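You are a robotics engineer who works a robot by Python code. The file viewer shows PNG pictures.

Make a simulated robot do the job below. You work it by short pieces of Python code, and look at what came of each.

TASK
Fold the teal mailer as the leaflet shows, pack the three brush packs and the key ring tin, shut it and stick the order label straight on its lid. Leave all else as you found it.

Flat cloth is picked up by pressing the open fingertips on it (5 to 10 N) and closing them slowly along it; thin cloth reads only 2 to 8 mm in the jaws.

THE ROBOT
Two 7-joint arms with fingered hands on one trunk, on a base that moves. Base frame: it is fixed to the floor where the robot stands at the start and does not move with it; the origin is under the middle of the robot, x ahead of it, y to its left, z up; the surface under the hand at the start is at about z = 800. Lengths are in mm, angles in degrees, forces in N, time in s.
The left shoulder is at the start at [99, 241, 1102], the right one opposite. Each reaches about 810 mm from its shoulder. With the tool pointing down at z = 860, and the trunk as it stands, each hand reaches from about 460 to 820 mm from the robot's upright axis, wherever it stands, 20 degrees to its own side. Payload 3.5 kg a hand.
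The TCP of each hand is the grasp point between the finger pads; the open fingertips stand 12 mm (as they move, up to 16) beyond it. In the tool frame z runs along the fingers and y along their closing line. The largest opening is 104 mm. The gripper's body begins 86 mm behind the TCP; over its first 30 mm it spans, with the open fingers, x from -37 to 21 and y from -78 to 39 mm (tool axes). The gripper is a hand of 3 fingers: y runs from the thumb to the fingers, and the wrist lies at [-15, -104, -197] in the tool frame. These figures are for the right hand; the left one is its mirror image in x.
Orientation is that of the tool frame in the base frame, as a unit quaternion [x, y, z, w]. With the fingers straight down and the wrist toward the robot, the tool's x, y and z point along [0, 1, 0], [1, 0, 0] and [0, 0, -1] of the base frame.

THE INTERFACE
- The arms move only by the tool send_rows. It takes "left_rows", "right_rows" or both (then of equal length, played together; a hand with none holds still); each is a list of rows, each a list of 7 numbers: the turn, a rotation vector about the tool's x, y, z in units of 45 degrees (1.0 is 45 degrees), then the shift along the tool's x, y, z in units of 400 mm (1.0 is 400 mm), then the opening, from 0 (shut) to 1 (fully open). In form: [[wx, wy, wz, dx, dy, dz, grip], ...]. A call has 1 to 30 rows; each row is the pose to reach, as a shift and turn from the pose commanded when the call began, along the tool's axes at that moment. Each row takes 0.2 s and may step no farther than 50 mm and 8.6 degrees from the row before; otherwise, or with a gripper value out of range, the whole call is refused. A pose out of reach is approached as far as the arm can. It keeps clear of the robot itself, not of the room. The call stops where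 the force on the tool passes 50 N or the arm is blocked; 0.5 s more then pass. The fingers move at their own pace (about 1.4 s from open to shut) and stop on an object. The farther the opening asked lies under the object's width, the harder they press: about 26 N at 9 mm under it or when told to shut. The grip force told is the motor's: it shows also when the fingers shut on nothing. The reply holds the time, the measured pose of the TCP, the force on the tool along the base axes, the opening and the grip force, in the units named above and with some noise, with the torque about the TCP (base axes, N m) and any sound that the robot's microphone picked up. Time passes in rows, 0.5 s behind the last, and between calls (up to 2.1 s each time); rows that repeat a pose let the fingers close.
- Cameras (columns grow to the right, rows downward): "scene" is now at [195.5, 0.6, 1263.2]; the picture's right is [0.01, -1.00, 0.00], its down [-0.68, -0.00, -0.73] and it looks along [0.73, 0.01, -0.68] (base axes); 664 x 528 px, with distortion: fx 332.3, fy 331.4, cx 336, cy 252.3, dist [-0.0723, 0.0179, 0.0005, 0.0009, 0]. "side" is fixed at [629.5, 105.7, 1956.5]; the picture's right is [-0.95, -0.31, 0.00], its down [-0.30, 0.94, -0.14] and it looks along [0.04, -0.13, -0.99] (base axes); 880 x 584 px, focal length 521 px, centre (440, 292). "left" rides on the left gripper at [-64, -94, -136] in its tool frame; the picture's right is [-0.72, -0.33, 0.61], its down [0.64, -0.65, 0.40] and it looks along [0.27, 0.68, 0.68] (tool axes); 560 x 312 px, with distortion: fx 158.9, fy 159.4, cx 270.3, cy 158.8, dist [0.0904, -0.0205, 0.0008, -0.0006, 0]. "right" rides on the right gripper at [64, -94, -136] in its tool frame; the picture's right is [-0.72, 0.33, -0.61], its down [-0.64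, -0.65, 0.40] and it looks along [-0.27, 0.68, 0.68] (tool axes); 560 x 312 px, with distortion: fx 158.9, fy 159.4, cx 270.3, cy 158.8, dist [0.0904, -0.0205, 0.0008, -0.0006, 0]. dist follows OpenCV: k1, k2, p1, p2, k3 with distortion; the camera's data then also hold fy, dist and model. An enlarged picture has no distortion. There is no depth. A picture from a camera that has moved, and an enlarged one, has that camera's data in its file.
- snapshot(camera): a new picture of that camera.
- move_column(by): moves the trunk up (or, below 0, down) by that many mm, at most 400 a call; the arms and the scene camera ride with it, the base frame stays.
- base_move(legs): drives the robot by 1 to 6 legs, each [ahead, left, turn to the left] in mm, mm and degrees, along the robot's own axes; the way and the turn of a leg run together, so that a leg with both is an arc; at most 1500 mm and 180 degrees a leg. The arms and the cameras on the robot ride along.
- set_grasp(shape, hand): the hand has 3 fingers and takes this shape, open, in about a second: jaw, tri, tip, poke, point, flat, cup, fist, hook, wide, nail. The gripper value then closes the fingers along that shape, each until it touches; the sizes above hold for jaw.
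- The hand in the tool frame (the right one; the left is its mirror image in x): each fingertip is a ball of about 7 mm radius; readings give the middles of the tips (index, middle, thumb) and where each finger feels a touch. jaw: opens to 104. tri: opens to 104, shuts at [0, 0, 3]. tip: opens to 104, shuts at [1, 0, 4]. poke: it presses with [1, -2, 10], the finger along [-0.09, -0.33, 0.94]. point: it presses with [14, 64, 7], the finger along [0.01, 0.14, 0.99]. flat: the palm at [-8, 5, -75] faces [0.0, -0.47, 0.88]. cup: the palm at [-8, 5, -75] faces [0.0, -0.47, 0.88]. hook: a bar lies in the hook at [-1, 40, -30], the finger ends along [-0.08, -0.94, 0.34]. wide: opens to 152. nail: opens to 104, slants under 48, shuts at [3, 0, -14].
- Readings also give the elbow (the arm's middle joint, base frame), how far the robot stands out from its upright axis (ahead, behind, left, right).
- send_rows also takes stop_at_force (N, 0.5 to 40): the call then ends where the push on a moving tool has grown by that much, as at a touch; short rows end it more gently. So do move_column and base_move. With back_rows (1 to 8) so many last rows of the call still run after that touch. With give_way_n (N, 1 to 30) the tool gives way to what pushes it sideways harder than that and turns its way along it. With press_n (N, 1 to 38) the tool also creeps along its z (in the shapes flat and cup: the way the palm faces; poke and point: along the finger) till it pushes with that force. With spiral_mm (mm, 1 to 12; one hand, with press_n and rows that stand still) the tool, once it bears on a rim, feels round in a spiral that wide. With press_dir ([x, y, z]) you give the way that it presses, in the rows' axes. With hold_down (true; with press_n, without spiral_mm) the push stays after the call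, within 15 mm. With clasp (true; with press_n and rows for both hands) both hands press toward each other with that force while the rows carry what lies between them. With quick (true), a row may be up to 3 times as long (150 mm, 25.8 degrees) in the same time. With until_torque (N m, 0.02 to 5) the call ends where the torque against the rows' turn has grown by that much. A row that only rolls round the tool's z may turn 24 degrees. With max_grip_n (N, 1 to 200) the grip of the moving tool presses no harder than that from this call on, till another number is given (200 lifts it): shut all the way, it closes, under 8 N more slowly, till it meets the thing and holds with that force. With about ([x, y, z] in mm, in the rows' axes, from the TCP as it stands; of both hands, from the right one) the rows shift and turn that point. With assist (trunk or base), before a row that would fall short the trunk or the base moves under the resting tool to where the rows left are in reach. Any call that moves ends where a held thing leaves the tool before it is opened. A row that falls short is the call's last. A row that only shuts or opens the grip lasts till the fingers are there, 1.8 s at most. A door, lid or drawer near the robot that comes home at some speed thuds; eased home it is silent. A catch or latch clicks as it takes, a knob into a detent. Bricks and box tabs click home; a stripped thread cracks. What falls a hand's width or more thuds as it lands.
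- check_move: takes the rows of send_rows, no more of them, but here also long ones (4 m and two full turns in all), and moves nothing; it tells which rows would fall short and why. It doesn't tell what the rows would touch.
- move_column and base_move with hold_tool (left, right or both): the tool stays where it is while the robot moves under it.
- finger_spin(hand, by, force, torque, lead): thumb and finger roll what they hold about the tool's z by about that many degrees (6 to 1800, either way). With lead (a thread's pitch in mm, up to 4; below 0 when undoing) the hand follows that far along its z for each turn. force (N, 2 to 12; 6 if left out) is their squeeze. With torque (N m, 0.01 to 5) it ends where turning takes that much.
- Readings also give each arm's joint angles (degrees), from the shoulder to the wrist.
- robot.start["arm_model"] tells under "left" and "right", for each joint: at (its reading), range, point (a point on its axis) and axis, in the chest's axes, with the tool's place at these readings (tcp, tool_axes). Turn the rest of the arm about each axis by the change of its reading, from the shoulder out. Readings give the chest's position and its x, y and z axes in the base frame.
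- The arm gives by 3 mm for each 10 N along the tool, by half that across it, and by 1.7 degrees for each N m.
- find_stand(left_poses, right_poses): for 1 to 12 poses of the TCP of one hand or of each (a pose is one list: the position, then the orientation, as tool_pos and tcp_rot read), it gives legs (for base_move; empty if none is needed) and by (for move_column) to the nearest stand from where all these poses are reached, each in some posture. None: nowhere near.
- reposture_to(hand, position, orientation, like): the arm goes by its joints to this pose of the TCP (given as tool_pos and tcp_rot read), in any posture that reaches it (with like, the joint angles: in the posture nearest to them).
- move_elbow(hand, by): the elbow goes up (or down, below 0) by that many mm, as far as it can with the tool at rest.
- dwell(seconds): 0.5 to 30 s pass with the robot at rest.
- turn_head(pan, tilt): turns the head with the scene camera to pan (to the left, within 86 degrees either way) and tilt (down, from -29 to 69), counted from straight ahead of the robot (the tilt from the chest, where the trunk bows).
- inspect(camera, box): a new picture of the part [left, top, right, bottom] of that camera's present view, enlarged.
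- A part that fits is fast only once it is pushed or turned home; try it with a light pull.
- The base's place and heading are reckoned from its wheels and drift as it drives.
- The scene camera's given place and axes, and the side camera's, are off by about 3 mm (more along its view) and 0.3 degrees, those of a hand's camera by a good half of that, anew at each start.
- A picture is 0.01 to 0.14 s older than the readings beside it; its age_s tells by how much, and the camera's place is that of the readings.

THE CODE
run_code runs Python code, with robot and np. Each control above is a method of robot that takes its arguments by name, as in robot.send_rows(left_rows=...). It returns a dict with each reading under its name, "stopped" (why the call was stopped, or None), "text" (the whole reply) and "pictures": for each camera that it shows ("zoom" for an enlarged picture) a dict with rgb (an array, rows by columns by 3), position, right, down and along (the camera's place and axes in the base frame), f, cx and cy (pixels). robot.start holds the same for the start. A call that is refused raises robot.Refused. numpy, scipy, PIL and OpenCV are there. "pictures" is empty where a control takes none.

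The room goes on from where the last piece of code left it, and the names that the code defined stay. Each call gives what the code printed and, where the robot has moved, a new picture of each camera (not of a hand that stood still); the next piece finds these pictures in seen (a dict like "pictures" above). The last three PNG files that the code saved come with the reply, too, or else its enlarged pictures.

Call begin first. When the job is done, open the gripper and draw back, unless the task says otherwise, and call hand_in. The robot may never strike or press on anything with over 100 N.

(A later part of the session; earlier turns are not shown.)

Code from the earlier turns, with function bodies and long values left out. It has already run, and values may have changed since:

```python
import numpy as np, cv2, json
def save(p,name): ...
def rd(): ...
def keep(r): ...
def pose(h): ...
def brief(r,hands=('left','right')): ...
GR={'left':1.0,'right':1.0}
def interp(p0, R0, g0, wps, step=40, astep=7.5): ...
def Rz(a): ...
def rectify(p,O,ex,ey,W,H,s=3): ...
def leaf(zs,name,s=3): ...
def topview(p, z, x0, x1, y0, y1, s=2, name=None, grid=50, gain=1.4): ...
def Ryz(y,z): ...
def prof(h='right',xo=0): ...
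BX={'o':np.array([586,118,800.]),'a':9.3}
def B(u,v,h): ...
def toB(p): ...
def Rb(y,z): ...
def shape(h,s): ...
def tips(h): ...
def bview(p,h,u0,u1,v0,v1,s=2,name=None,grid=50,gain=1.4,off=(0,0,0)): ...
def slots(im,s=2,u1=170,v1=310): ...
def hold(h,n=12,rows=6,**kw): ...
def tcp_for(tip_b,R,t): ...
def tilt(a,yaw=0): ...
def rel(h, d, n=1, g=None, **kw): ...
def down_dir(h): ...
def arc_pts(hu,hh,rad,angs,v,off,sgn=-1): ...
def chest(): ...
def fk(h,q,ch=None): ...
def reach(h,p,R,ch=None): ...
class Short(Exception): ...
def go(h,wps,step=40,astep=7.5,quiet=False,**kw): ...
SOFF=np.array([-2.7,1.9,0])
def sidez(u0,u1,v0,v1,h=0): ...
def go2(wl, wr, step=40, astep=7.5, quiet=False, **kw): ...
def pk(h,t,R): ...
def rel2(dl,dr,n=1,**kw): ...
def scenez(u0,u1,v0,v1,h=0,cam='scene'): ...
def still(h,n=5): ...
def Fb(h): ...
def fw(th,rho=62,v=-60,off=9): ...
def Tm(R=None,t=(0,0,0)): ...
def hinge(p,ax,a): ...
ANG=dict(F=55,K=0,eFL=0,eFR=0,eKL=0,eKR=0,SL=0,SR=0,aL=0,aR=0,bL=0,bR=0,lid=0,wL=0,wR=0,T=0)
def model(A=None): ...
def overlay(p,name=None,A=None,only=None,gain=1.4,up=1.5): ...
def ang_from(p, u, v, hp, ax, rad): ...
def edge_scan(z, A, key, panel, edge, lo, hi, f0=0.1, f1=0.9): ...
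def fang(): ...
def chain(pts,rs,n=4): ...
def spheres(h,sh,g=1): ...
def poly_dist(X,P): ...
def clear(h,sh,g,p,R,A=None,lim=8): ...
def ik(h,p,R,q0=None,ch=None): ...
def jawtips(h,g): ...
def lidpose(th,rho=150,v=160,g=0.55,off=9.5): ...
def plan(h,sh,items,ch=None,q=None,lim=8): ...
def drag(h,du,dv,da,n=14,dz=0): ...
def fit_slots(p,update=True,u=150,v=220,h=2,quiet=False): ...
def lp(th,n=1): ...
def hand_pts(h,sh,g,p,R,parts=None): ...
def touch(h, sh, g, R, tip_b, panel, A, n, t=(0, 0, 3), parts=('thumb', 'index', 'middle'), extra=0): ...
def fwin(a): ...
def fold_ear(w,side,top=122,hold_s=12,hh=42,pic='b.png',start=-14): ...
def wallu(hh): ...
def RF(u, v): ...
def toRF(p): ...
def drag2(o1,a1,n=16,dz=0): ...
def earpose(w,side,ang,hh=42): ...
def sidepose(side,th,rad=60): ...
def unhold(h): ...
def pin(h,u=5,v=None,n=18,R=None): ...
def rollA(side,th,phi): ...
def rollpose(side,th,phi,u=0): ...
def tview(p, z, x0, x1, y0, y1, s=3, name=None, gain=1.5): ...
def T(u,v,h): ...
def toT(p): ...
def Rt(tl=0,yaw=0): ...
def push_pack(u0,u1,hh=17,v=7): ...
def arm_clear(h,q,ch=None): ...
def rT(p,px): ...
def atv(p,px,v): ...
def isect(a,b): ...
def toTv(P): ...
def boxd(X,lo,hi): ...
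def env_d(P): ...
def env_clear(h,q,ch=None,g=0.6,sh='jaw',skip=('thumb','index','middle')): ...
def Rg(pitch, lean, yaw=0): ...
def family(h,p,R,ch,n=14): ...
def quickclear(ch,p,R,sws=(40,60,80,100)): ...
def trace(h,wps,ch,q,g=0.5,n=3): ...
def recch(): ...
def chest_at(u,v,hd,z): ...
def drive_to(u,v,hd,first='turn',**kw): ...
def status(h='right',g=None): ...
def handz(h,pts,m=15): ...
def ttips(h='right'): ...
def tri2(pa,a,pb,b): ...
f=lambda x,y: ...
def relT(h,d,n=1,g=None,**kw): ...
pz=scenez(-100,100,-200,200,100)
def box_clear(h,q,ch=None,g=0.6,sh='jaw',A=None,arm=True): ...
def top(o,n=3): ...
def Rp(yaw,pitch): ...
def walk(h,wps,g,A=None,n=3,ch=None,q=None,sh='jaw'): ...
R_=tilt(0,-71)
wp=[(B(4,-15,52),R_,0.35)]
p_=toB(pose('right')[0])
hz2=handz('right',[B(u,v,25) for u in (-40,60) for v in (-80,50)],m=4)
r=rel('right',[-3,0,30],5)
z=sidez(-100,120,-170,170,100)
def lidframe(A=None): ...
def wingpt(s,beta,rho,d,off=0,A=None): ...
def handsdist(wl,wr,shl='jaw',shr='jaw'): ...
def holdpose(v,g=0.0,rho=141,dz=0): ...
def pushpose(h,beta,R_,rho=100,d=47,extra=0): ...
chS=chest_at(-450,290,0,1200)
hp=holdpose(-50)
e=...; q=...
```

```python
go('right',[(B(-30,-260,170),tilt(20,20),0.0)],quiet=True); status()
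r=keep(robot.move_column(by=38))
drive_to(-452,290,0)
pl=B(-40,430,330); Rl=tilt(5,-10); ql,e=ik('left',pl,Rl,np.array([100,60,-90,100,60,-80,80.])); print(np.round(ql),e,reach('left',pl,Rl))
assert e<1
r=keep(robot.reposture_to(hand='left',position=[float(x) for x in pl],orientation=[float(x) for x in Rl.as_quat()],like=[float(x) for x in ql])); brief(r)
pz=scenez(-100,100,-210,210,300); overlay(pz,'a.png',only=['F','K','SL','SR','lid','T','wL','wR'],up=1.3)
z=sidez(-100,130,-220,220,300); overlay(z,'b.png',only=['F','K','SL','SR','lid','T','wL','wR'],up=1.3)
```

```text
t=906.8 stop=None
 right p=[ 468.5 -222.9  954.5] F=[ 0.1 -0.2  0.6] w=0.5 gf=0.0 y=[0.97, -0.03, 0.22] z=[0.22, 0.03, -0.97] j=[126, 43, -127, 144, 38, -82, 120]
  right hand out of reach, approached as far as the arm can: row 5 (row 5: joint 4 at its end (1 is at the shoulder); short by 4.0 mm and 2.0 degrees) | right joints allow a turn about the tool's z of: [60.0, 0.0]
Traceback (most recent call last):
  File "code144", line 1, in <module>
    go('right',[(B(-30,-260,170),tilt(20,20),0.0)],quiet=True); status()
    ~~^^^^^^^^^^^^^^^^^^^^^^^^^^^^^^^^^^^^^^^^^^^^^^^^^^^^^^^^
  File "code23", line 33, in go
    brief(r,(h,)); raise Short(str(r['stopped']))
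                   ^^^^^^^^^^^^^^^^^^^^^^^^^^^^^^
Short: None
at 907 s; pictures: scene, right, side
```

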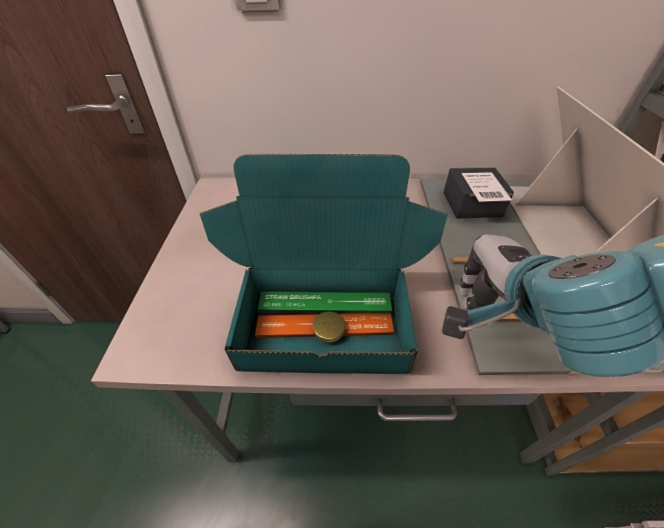

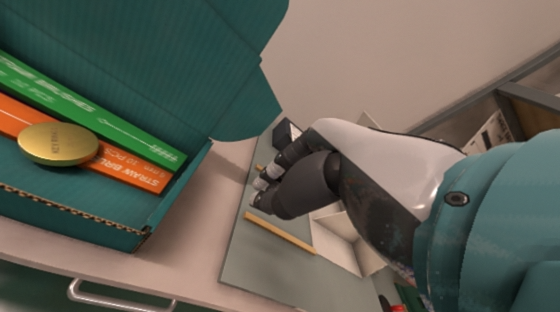

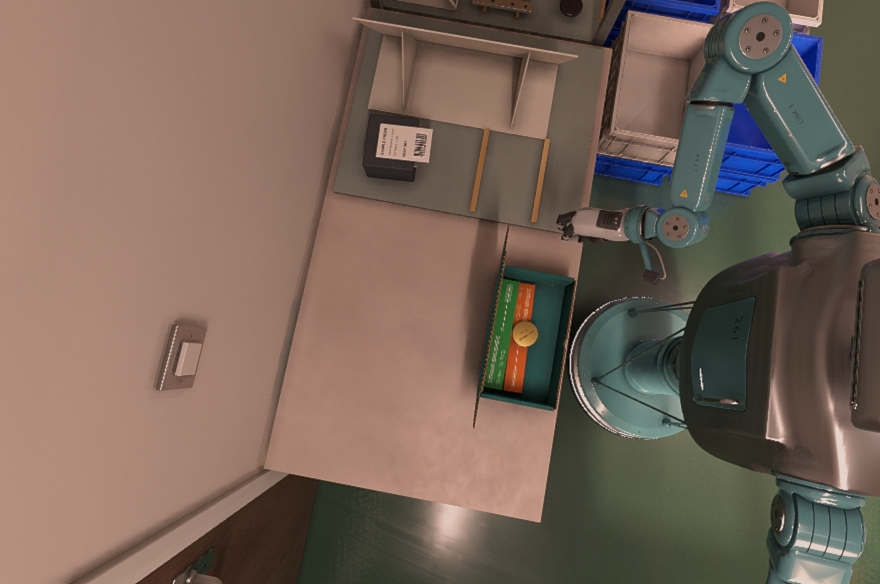

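```python
_go0=go
def go(h,wps,step=40,astep=7.5,quiet=False,**kw):
    p0,R0=pose(h); d=[reach(h,c[0],c[1]) for c in interp(p0,R0,GR[h],wps,step,astep)]
    if min(d)<252 and min(d)<reach(h,p0,R0)-1: raise Short('too near: %.0f'%min(d))
    return _go0(h,wps,step,astep,quiet,**kw)
wp=[(B(30,-265,165),tilt(18,20),0.0),(B(50,-265,170),tilt(28,55),0.0)]
assert walk('right',wp,0,n=2)>15
go('right',wp,quiet=True); status()
r=keep(robot.move_column(by=38))
drive_to(-452,290,0)
pl=B(-40,430,330); Rl=tilt(5,-10); ql,e=ik('left',pl,Rl,np.array([100,60,-90,100,60,-80,80.])); print(np.round(ql),e,reach('left',pl,Rl))
assert e<1
r=keep(robot.reposture_to(hand='left',position=[float(x) for x in pl],orientation=[float(x) for x in Rl.as_quat()],like=[float(x) for x in ql])); brief(r)
pz=scenez(-100,100,-210,210,300); overlay(pz,'a.png',only=['F','K','SL','SR','lid','T','wL','wR'],up=1.3)
z=sidez(-100,130,-220,220,300); overlay(z,'b.png',only=['F','K','SL','SR','lid','T','wL','wR'],up=1.3)
```

```text
[ 10.  52. 160.] d256 e0 [99, 65, -98, 140, 31, -69, 82] [('middle/wR', 76), ('index/wR', 77), ('thumb/wR', 94)]
[ 42.  24. 165.] d300 e0 [91, 73, -88, 130, 41, -46, 55] [('index/wR', 72), ('middle/wR', 75), ('thumb/wR', 87)]
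[ 52.  24. 168.] d343 e0 [86, 76, -84, 119, 72, -25, 13] [('index/wR', 68), ('middle/wR', 68), ('thumb/wR', 82)]
[ 62.  24. 170.] d400 e0 [66, 71, -61, 105, 121, -34, -47] [('wrist/board', 47), ('fa/board', 53), ('middle/wR', 63)]
TCP [ 61.6  24.6 171.1] el [-277. -258.  353.] j [103, 72, -105, 106, 142, -25, -61] F [-0.3  0.9  0.1] [('wrist/board', 50), ('fa/board', 55), ('palm/board', 128), ('cam/board', 140)]
base [-453.  290.    0.] -0.4 None R [ 80.  53. 208.] L [-167.  757.  308.]
[108.  95. -75. 117.  92. -72.  13.] 0.000568146035224411 353.09102641092306
t=917.0 stop=None
 left p=[ 382.3  411.  1130.4] F=[ 0.9 -0.2  1. ] w=41.1 gf=0.2 y=[1.0, -0.05, 0.09] z=[0.09, -0.01, -1.0] j=[92, 96, -59, 117, 93, -71, 13]
 right p=[ 572.9 -238.8 1007.9] F=[-0.1  0.6  0.1] w=0.0 gf=14.6 y=[0.41, 0.78, 0.47] z=[0.22, 0.42, -0.88] j=[52, 65, -42, 103, 110, -42, -41]
at 917 s; pictures: scene, right, left, side, a.png, b.png
```

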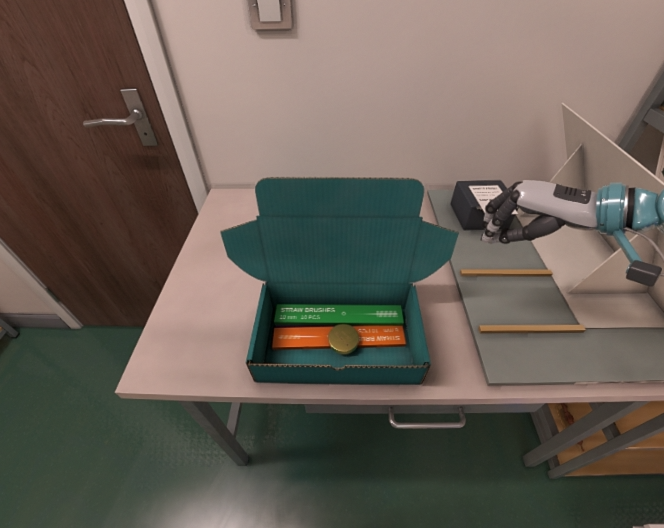

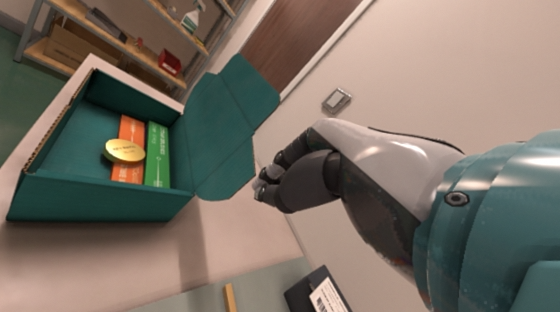

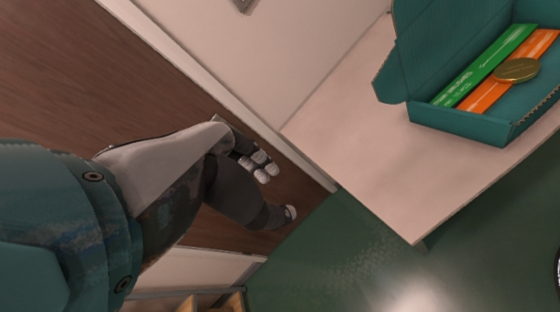

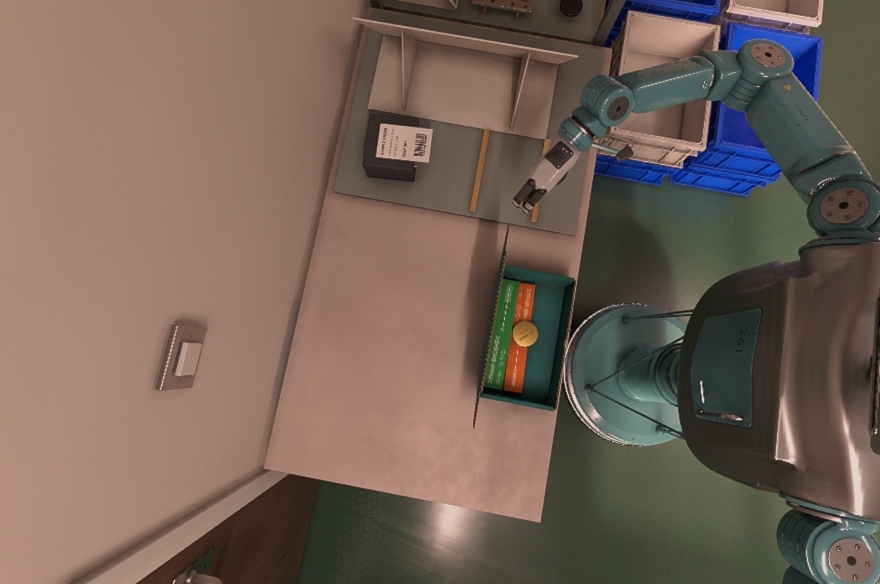

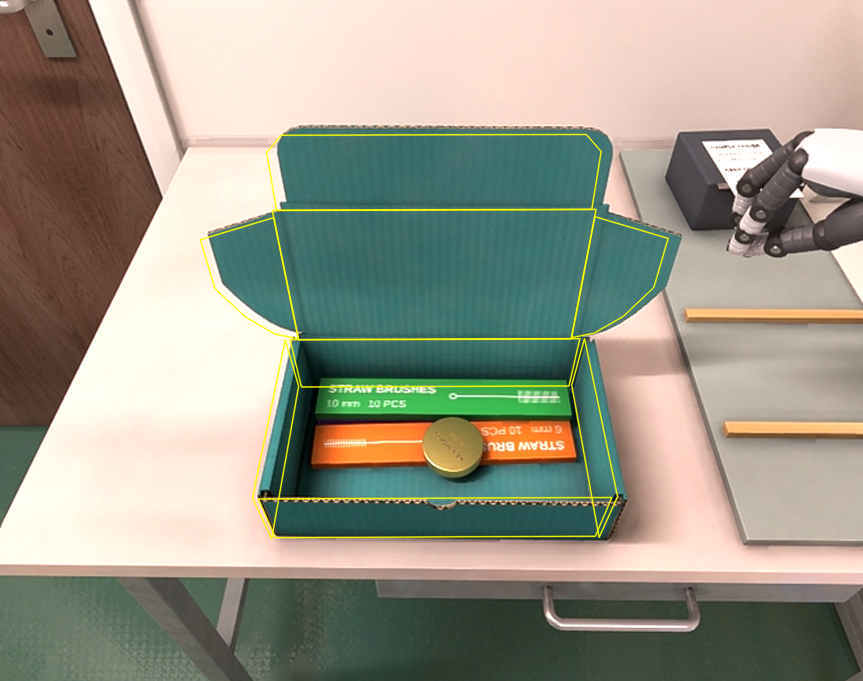

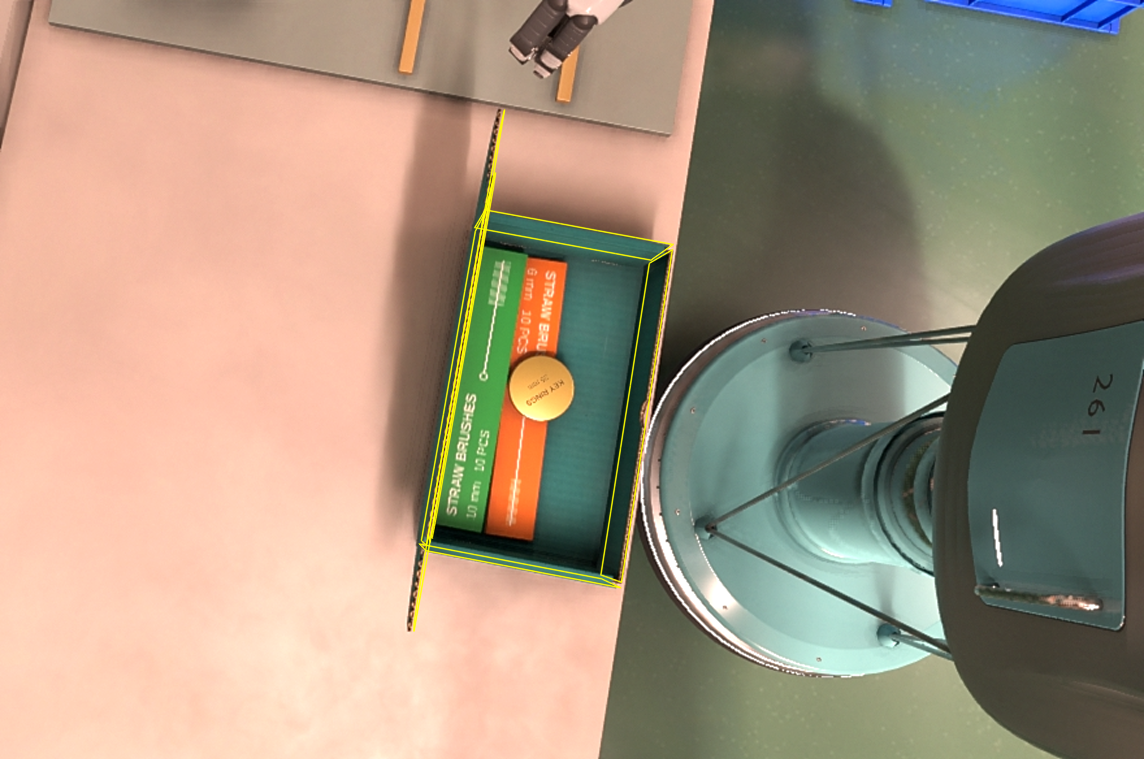

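```python
ALL=['F','K','SL','SR','lid','T','wL','wR']
def boxz(h,pts=None,m=6):
    if pts is None: pts=np.concatenate([model()[k] for k in ALL])
    return handz(h,[B(*p) for p in pts],m)
wp=[(B(-20,290,300),tilt(15,-35),0.4)]
assert walk('left',wp,0.4,n=2)>30
go('left',wp,quiet=True)
zr=boxz('right'); zl=boxz('left')
overlay(zr,'a.png',only=ALL,up=2.3); overlay(zl,'b.png',only=ALL,up=2.3)
```

```text
[-18. 650. 315.] d327 e0 [90, 94, -61, 123, 95, -60, 10] [('index/wL', 209), ('middle/wL', 217), ('index/T', 237)]
[ -8. 579. 300.] d310 e0 [87, 89, -63, 127, 95, -51, 6] [('index/wL', 152), ('middle/wL', 154), ('index/T', 167)]
at 918 s; pictures: scene, left, side, a.png, b.png
```

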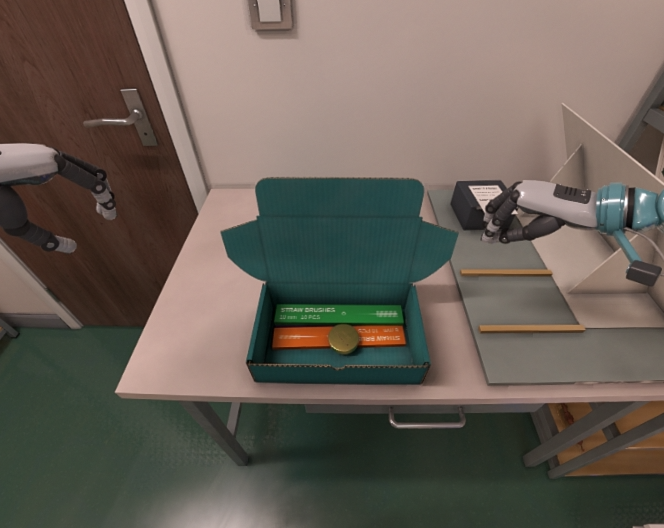

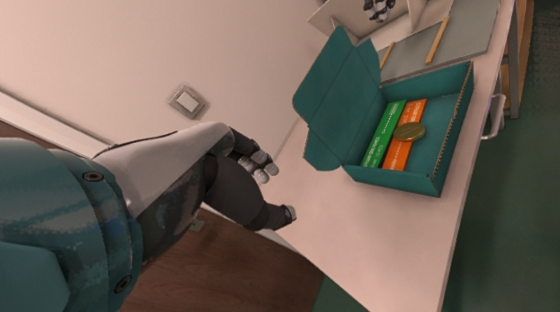

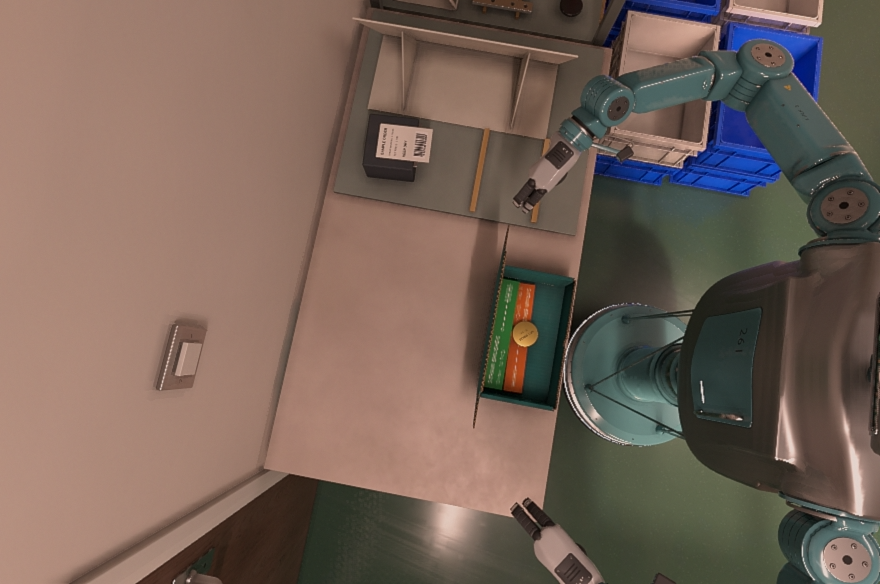

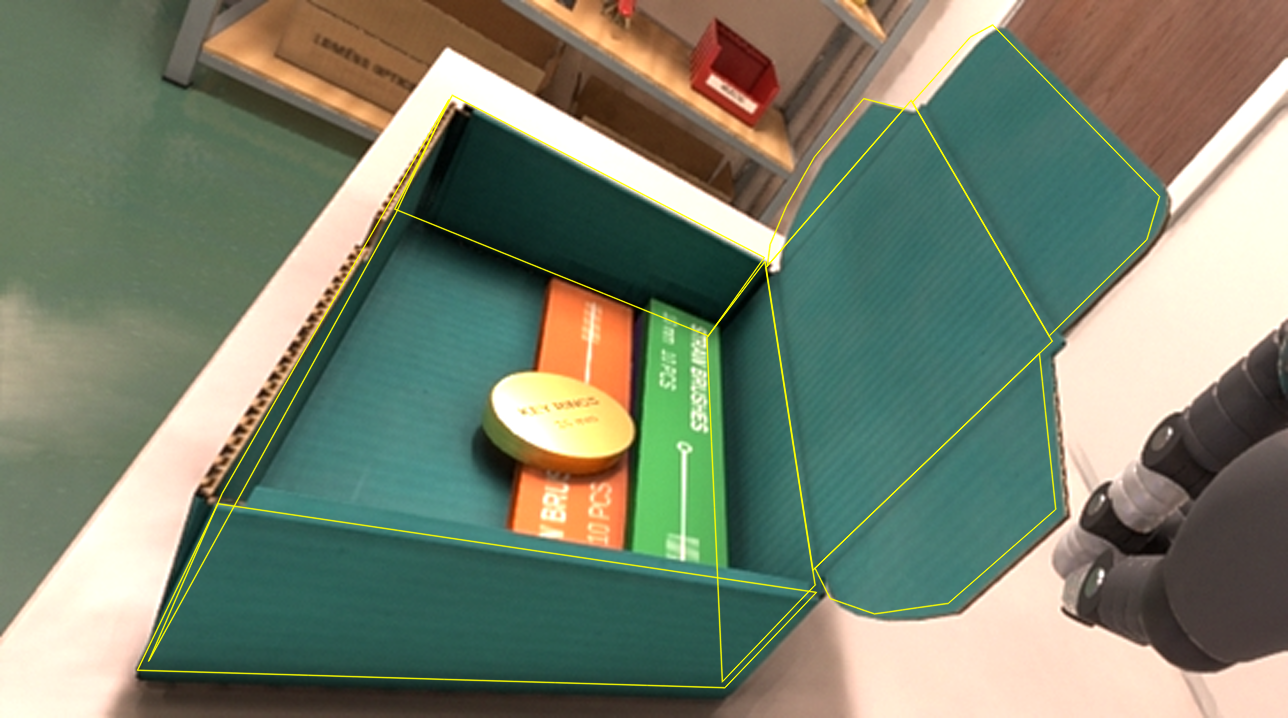

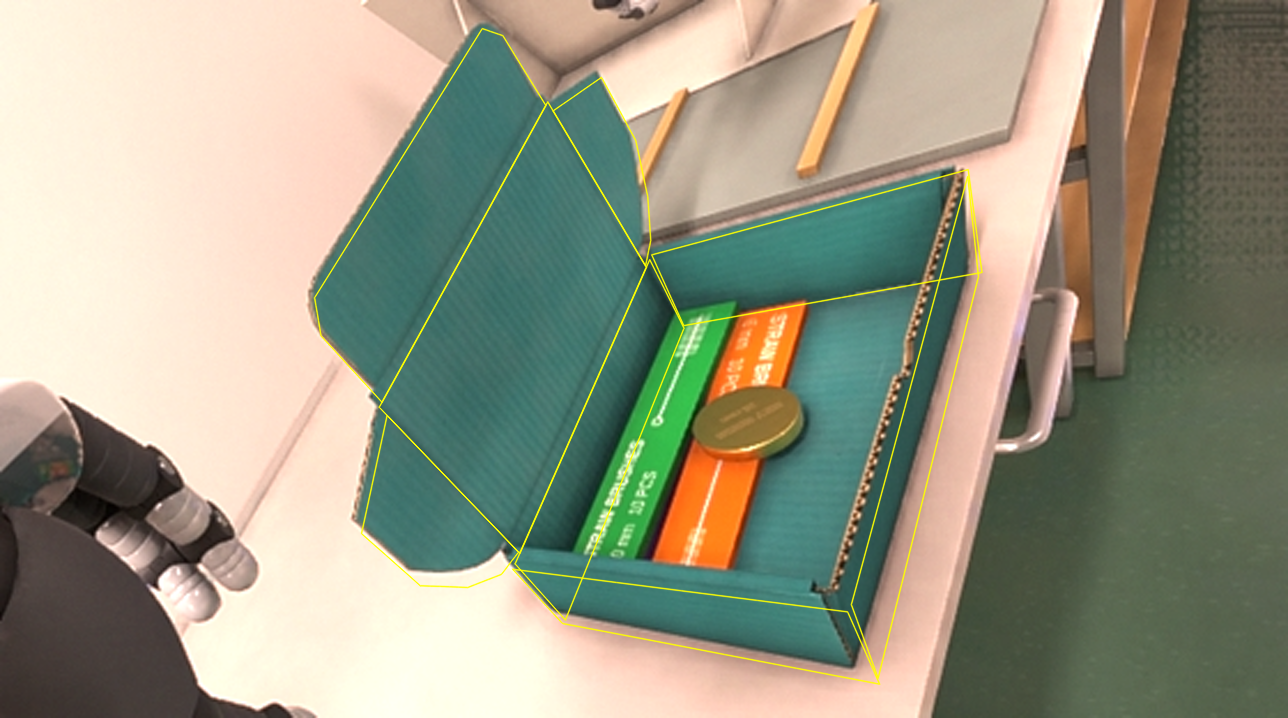

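```python
def shiftbox(du,dv,side=True):
    global SOFF
    d=Rz(BX['a']).apply([du,dv,0]); BX['o']=BX['o']+d
    if side: SOFF=SOFF-d
shiftbox(2,-4); ANG['lid']=-4
hp=holdpose(-70,0.45); pre=holdpose(-70,0.45,dz=92)
go('right',[(B(60,-290,175),tilt(28,55),0.0)],quiet=True)
wp=[(B(30,120,330),tilt(5,-15),0.45),pre]
assert walk('left',wp,0.45,n=2)>8
go('left',wp,quiet=True,step=35); brief(rd())
zl=boxz('left',np.array([[88,v,h] for v in (-190,30) for h in (180,290)])); overlay(zl,'a.png',only=ALL,up=2.3)
```

```text
[ 20. 494. 316.] d308 e0 [99, 66, -69, 128, 75, -70, 40] [('index/T', 94), ('middle/T', 100), ('index/lid', 120)]
[ 44. 405. 330.] d349 e0 [117, 43, -87, 118, 73, -77, 64] [('middle/T', 46), ('index/T', 48), ('thumb/T', 95)]
[ 79. 310. 320.] d428 e0 [121, 20, -95, 97, 77, -78, 73] [('middle/T', 20), ('index/T', 20), ('thumb/T', 60)]
[113. 215. 311.] d524 e0 [118, -4, -95, 64, 81, -81, 69] [('index/T', 27), ('middle/T', 27), ('thumb/T', 28)]
t=922.1 stop=None
 left p=[ 581.9  -76.9 1107.3] F=[-0.3  0.4 -0.1] w=45.9 gf=0.1 y=[0.99, 0.12, -0.09] z=[-0.09, -0.01, -1.0] j=[108, -5, -81, 64, 66, -90, 67]
 right p=[ 572.1 -297.2  974.5] F=[-0.1  0.3 -0.9] w=0.0 gf=14.0 y=[0.41, 0.78, 0.47] z=[0.22, 0.42, -0.88] j=[42, 68, -36, 95, 122, -45, -58]
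  left joints allow a turn about the tool's z of: [90.0, -30.0]
at 922 s; pictures: scene, right, left, side, a.png
```

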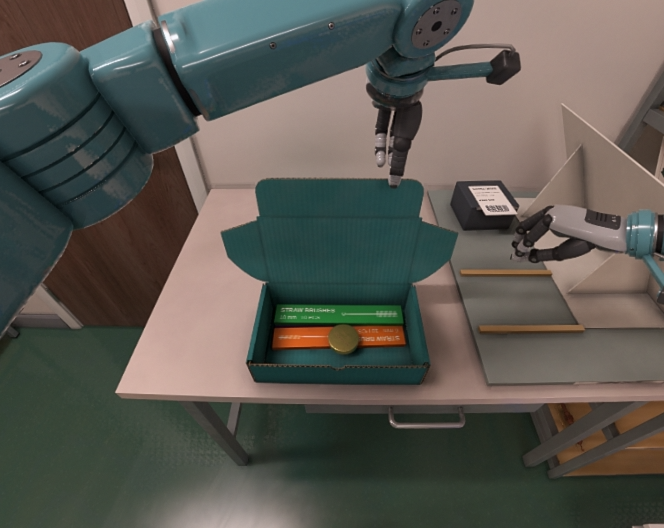

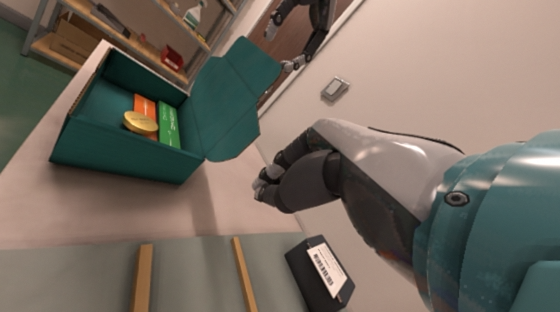

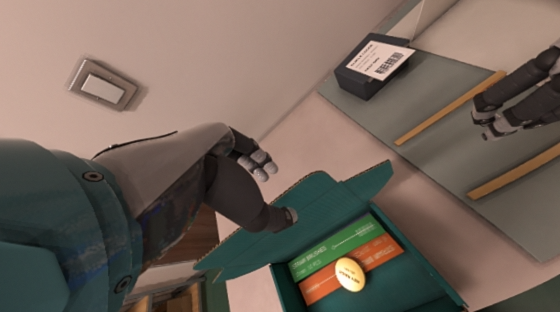

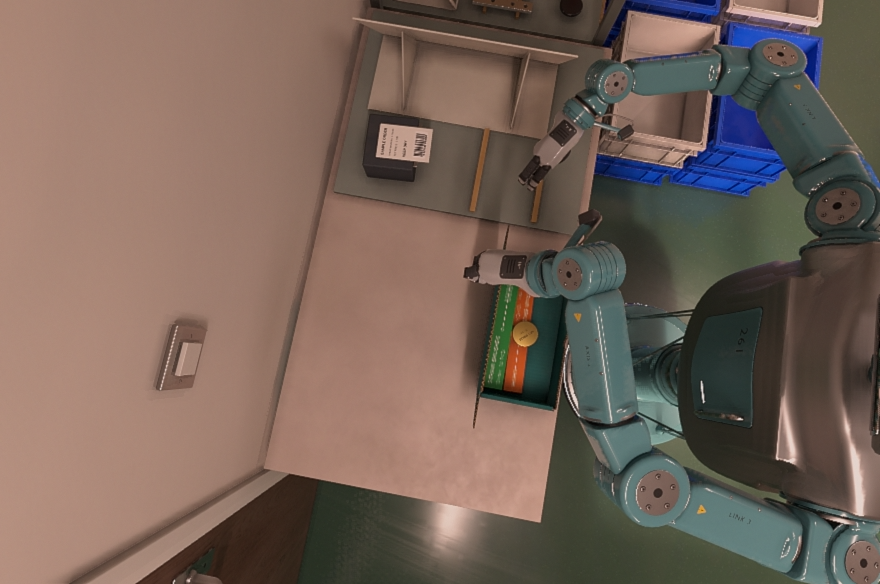

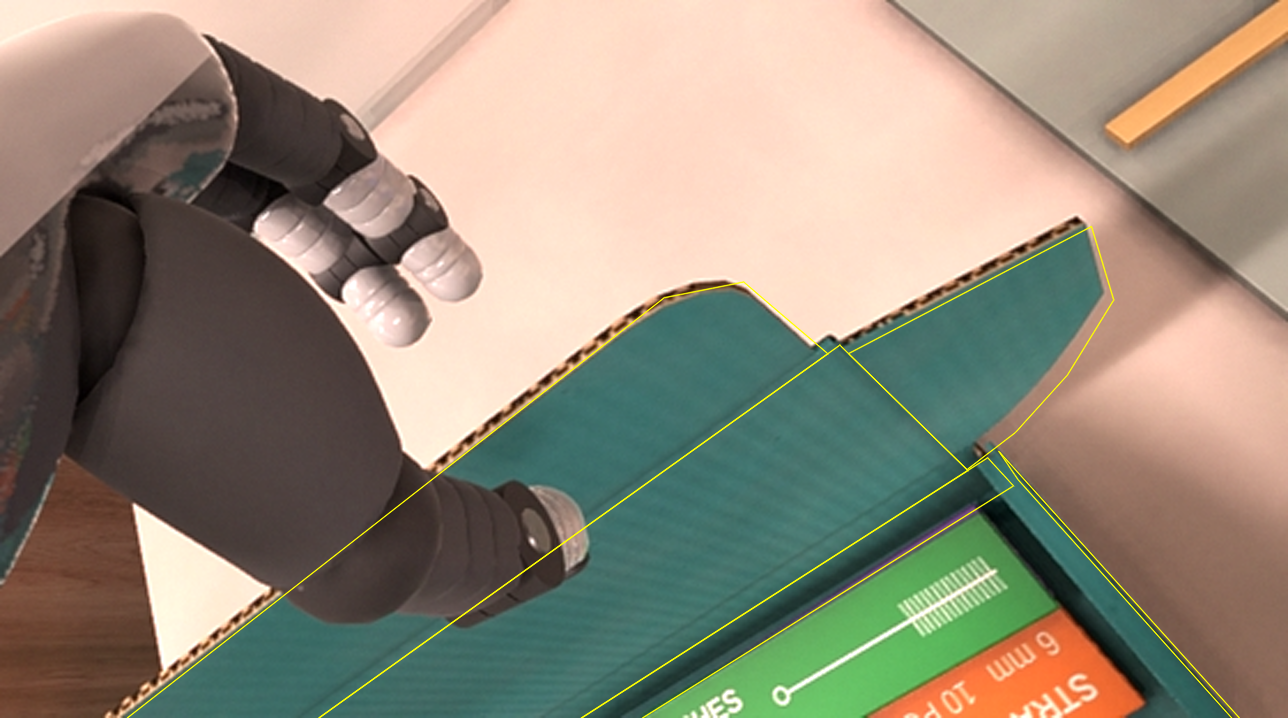

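```python
status('right')
hp=holdpose(-70,0.45,rho=140)
r=go('left',[hp+(8,)],stop_at_force=4); print(toB(pose('left')[0]),r.get('left_touch'))
if not r['stopped']:
    rows=[[0,0,0,0,0,0,g] for g in [0.35,0.25,0.18,0.12,0.06,0,0,0,0,0]]
    r=keep(robot.send_rows(left_rows=rows,max_grip_n=200)); GR['left']=0; brief(r,('left',)); print(tips('left'),r.get('left_touch'),r['left_ft_torque'])
z=sidez(-100,130,-220,220,300); overlay(z,'b.png',only=['F','SL','SR','wL','wR'],up=1.3)
```

```text
TCP [ 71.9  -6.3 174.5] el [-295. -225.  298.] j [42, 68, -36, 95, 122, -45, -58] F [-0.1  0.3 -0.9] [('wrist/board', 20), ('fa/board', 26), ('palm/board', 94), ('cam/board', 106)]
t=926.1 stop=None
 left p=[ 578.   -73.  1018.6] F=[0.3 0.3 0.5] w=45.9 gf=0.0 y=[0.99, 0.12, -0.08] z=[-0.08, -0.01, -1.0] j=[103, -2, -90, 73, 64, -83, 76]
  left joints allow a turn about the tool's z of: [100.0, -40.0]
[ 91.5 -69.9 218.6] None
t=930.7 stop=None
 left p=[ 578.2  -73.  1018.3] F=[0.4 1.1 0.2] w=7.1 gf=25.6 y=[0.99, 0.12, -0.08] z=[-0.08, -0.01, -1.0] j=[103, -2, -90, 73, 64, -83, 76]
  left joints allow a turn about the tool's z of: [100.0, -40.0]
[[ 99.2 -72.7 215.7]
 [100.7 -58.2 214.6]
 [ 87.7 -70.2 218. ]] [[-2.9, 4.3, 1.7], [11.2, 4.4, 2.5], [0.0, 1.4, 0.7]] [-0.04, -0.03, -0.01]
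at 931 s; pictures: scene, left, side, b.png
```

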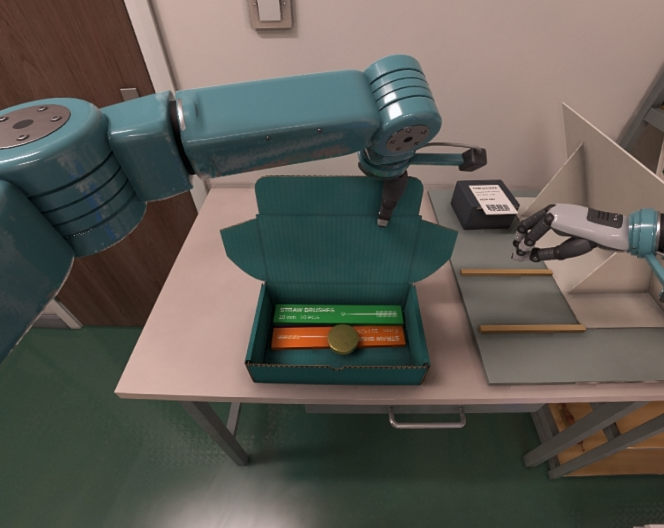

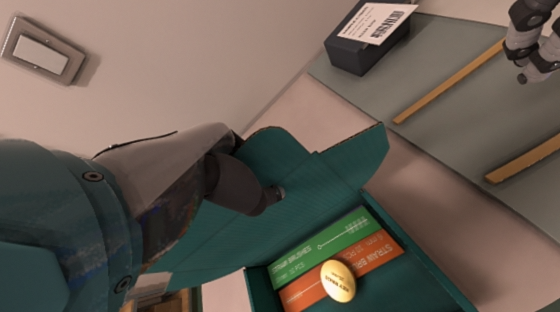

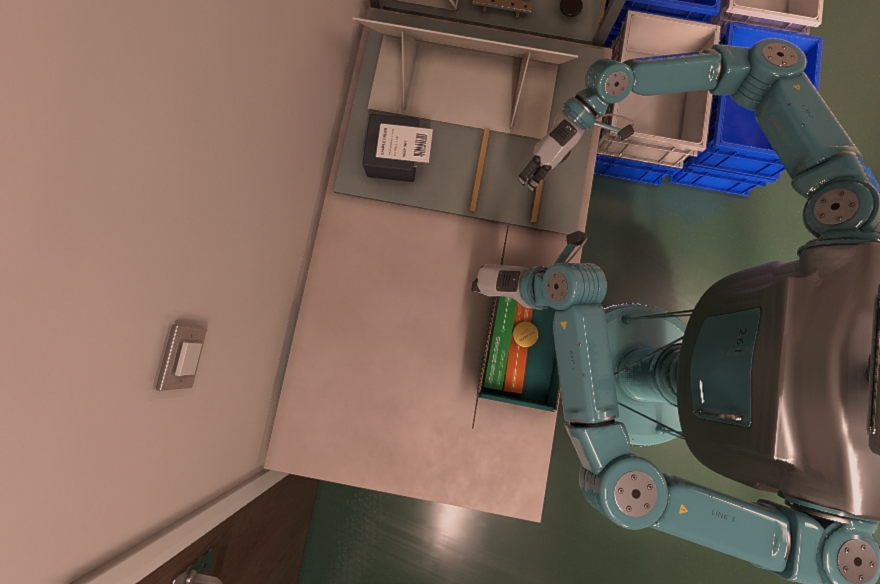

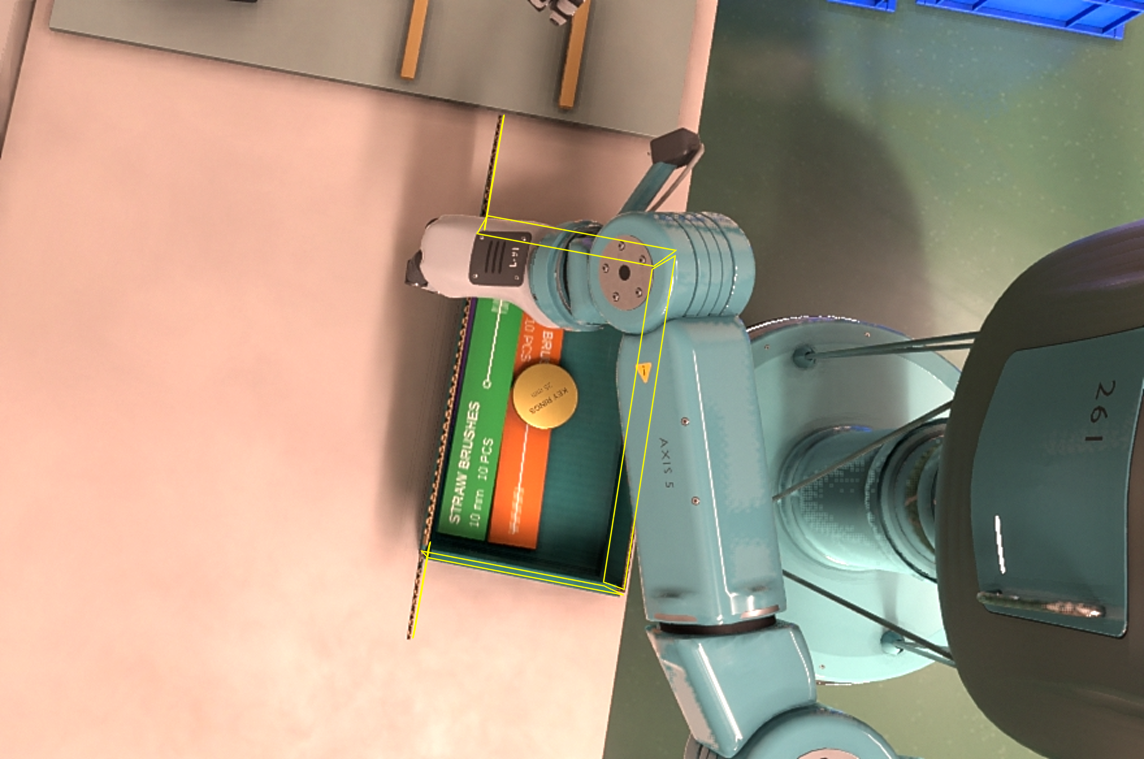

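```python
ANG['lid']=-5.5
RP=tilt(35,68)
w0=pushpose('right',0,RP,extra=-12); print(toB(w0[0]))
wp=[(B(70,-240,180),tilt(30,58),0),(B(125,-235,180),tilt(33,62),0),(B(130,-200,177),RP,0),w0]
wst=walk('right',wp,0,n=2); print(wst)
assert wst>5
hold('left',8,rows=8); print(toB(pose('left')[0]))
go('right',wp,quiet=True,step=25); status(); print(tips('right'))
zr=boxz('right',np.array([[u,v,h] for u in (20,120) for v in (-195,-100) for h in (70,230)])); overlay(zr,'a.png',only=ALL,up=2.3)
```

```text
[ 120.6 -176.1  173.2]
[ 78.  19. 177.] d430 e0 [40, 61, -29, 96, 114, -49, -53] [('wrist/board', 30), ('fa/board', 36), ('index/wR', 61)]
[ 84.  45. 180.] d429 e0 [39, 54, -24, 97, 107, -53, -49] [('index/wR', 35), ('middle/wR', 36), ('wrist/board', 44)]
[112.  48. 180.] d460 e0 [43, 46, -20, 87, 104, -61, -54] [('index/wR', 28), ('wrist/board', 32), ('middle/wR', 38)]
[139.  50. 180.] d491 e0 [48, 39, -18, 76, 102, -67, -59] [('wrist/board', 29), ('fa/board', 32), ('index/wR', 38)]
[142.  68. 178.] d498 e0 [49, 35, -18, 74, 101, -70, -62] [('index/wR', 28), ('thumb/wR', 38), ('wrist/board', 40)]
[144.  85. 177.] d506 e0 [51, 33, -19, 71, 102, -72, -65] [('index/wR', 25), ('thumb/wR', 31), ('middle/wR', 43)]
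[140.  97. 175.] d499 e0 [50, 32, -19, 74, 101, -70, -63] [('index/wR', 19), ('thumb/wR', 20), ('middle/wR', 37)]
[135. 109. 173.] d492 e0 [48, 32, -19, 76, 100, -69, -61] [('thumb/wR', 9), ('index/wR', 12), ('middle/wR', 32)]
9.369151179460776
t=932.5 stop=None
 left p=[ 577.1  -73.8 1017. ] F=[0.7 1.1 7.9] w=7.2 gf=25.6 y=[0.99, 0.12, -0.08] z=[-0.08, -0.01, -1.0] j=[103, -1, -90, 73, 63, -83, 76]
  left joints allow a turn about the tool's z of: [100.0, -40.0]
[ 90.5 -70.6 217. ]
TCP [137.2 110.8 172.7] el [-195. -138.  250.] j [56, 41, -40, 75, 118, -57, -67] F [-0.5 -0.5 -0.1] [('fa/board', 70), ('wrist/board', 78), ('thumb/table', 150), ('index/table', 157)]
[[ 117.7 -167.8  170.9]
 [ 134.2 -175.8  170.9]
 [ 122.9 -176.9  168. ]]
at 936 s; pictures: scene, right, side, a.png
```

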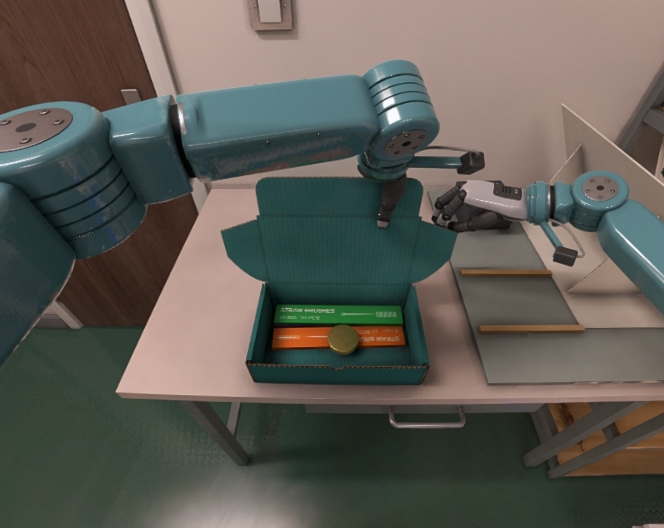

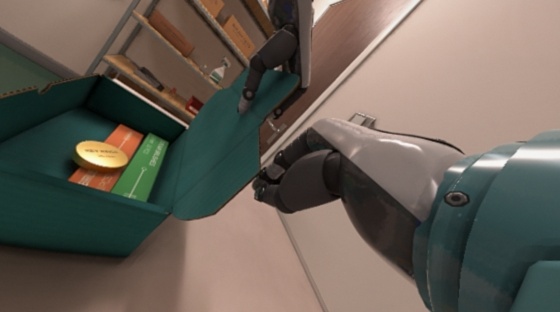

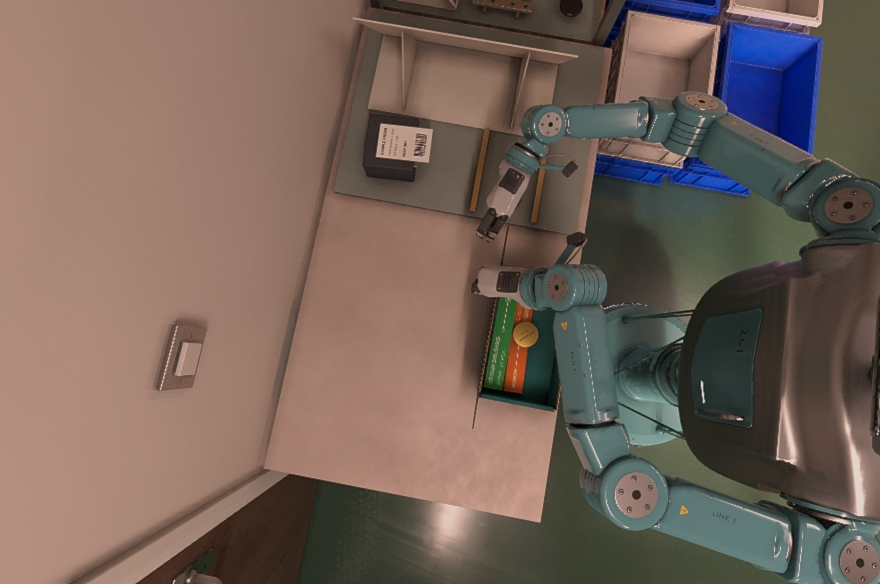

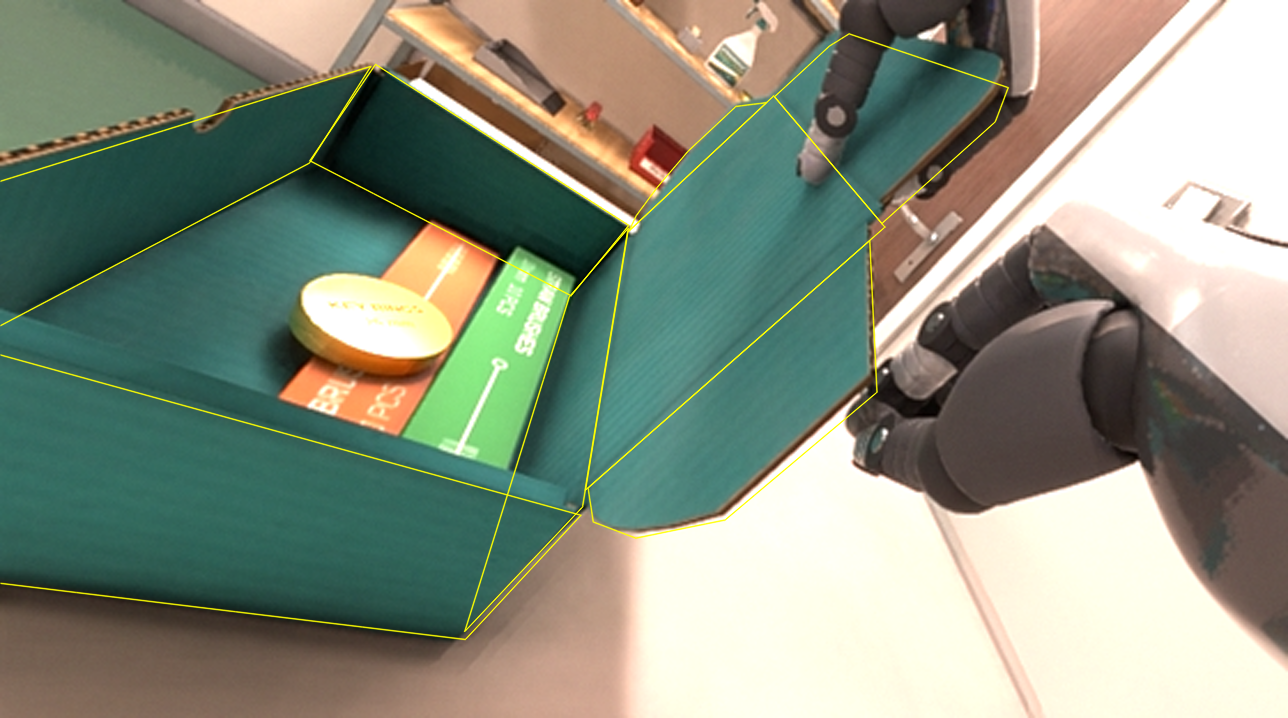

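```python
def Fbx(h): return np.round(Rz(-BX['a']).apply(rd()[h+'_wrist_force']),1)
wp=[pushpose('right',b,RP)+(2,) for b in (0,12,24,36,48,60)]
print([np.round(toB(w_[0])).tolist() for w_ in wp])
r=go('right',wp,quiet=True,stop_at_force=9); print(r['stopped'],Fbx('right'),Fbx('left'),r.get('right_touch')); status()
z=sidez(-100,130,-220,220,300); overlay(z,'b.png',A={'wR':60},only=['F','SL','SR','wL','wR'],up=1.3)
```

```text
[[109.0, -176.0, 175.0], [97.0, -179.0, 176.0], [87.0, -180.0, 177.0], [76.0, -178.0, 178.0], [66.0, -173.0, 179.0], [57.0, -168.0, 180.0]]
None [ 1.4 -0.9 -1. ] [0.1 1.7 6.9] None
TCP [ 71.3 116.8 181.3] el [-246. -181.  252.] j [47, 53, -39, 96, 118, -48, -59] F [ 1.4 -0.9 -1. ] [('wrist/board', 86), ('fa/board', 87), ('thumb/table', 157), ('index/table', 164)]
at 939 s; pictures: scene, right, side, b.png
```

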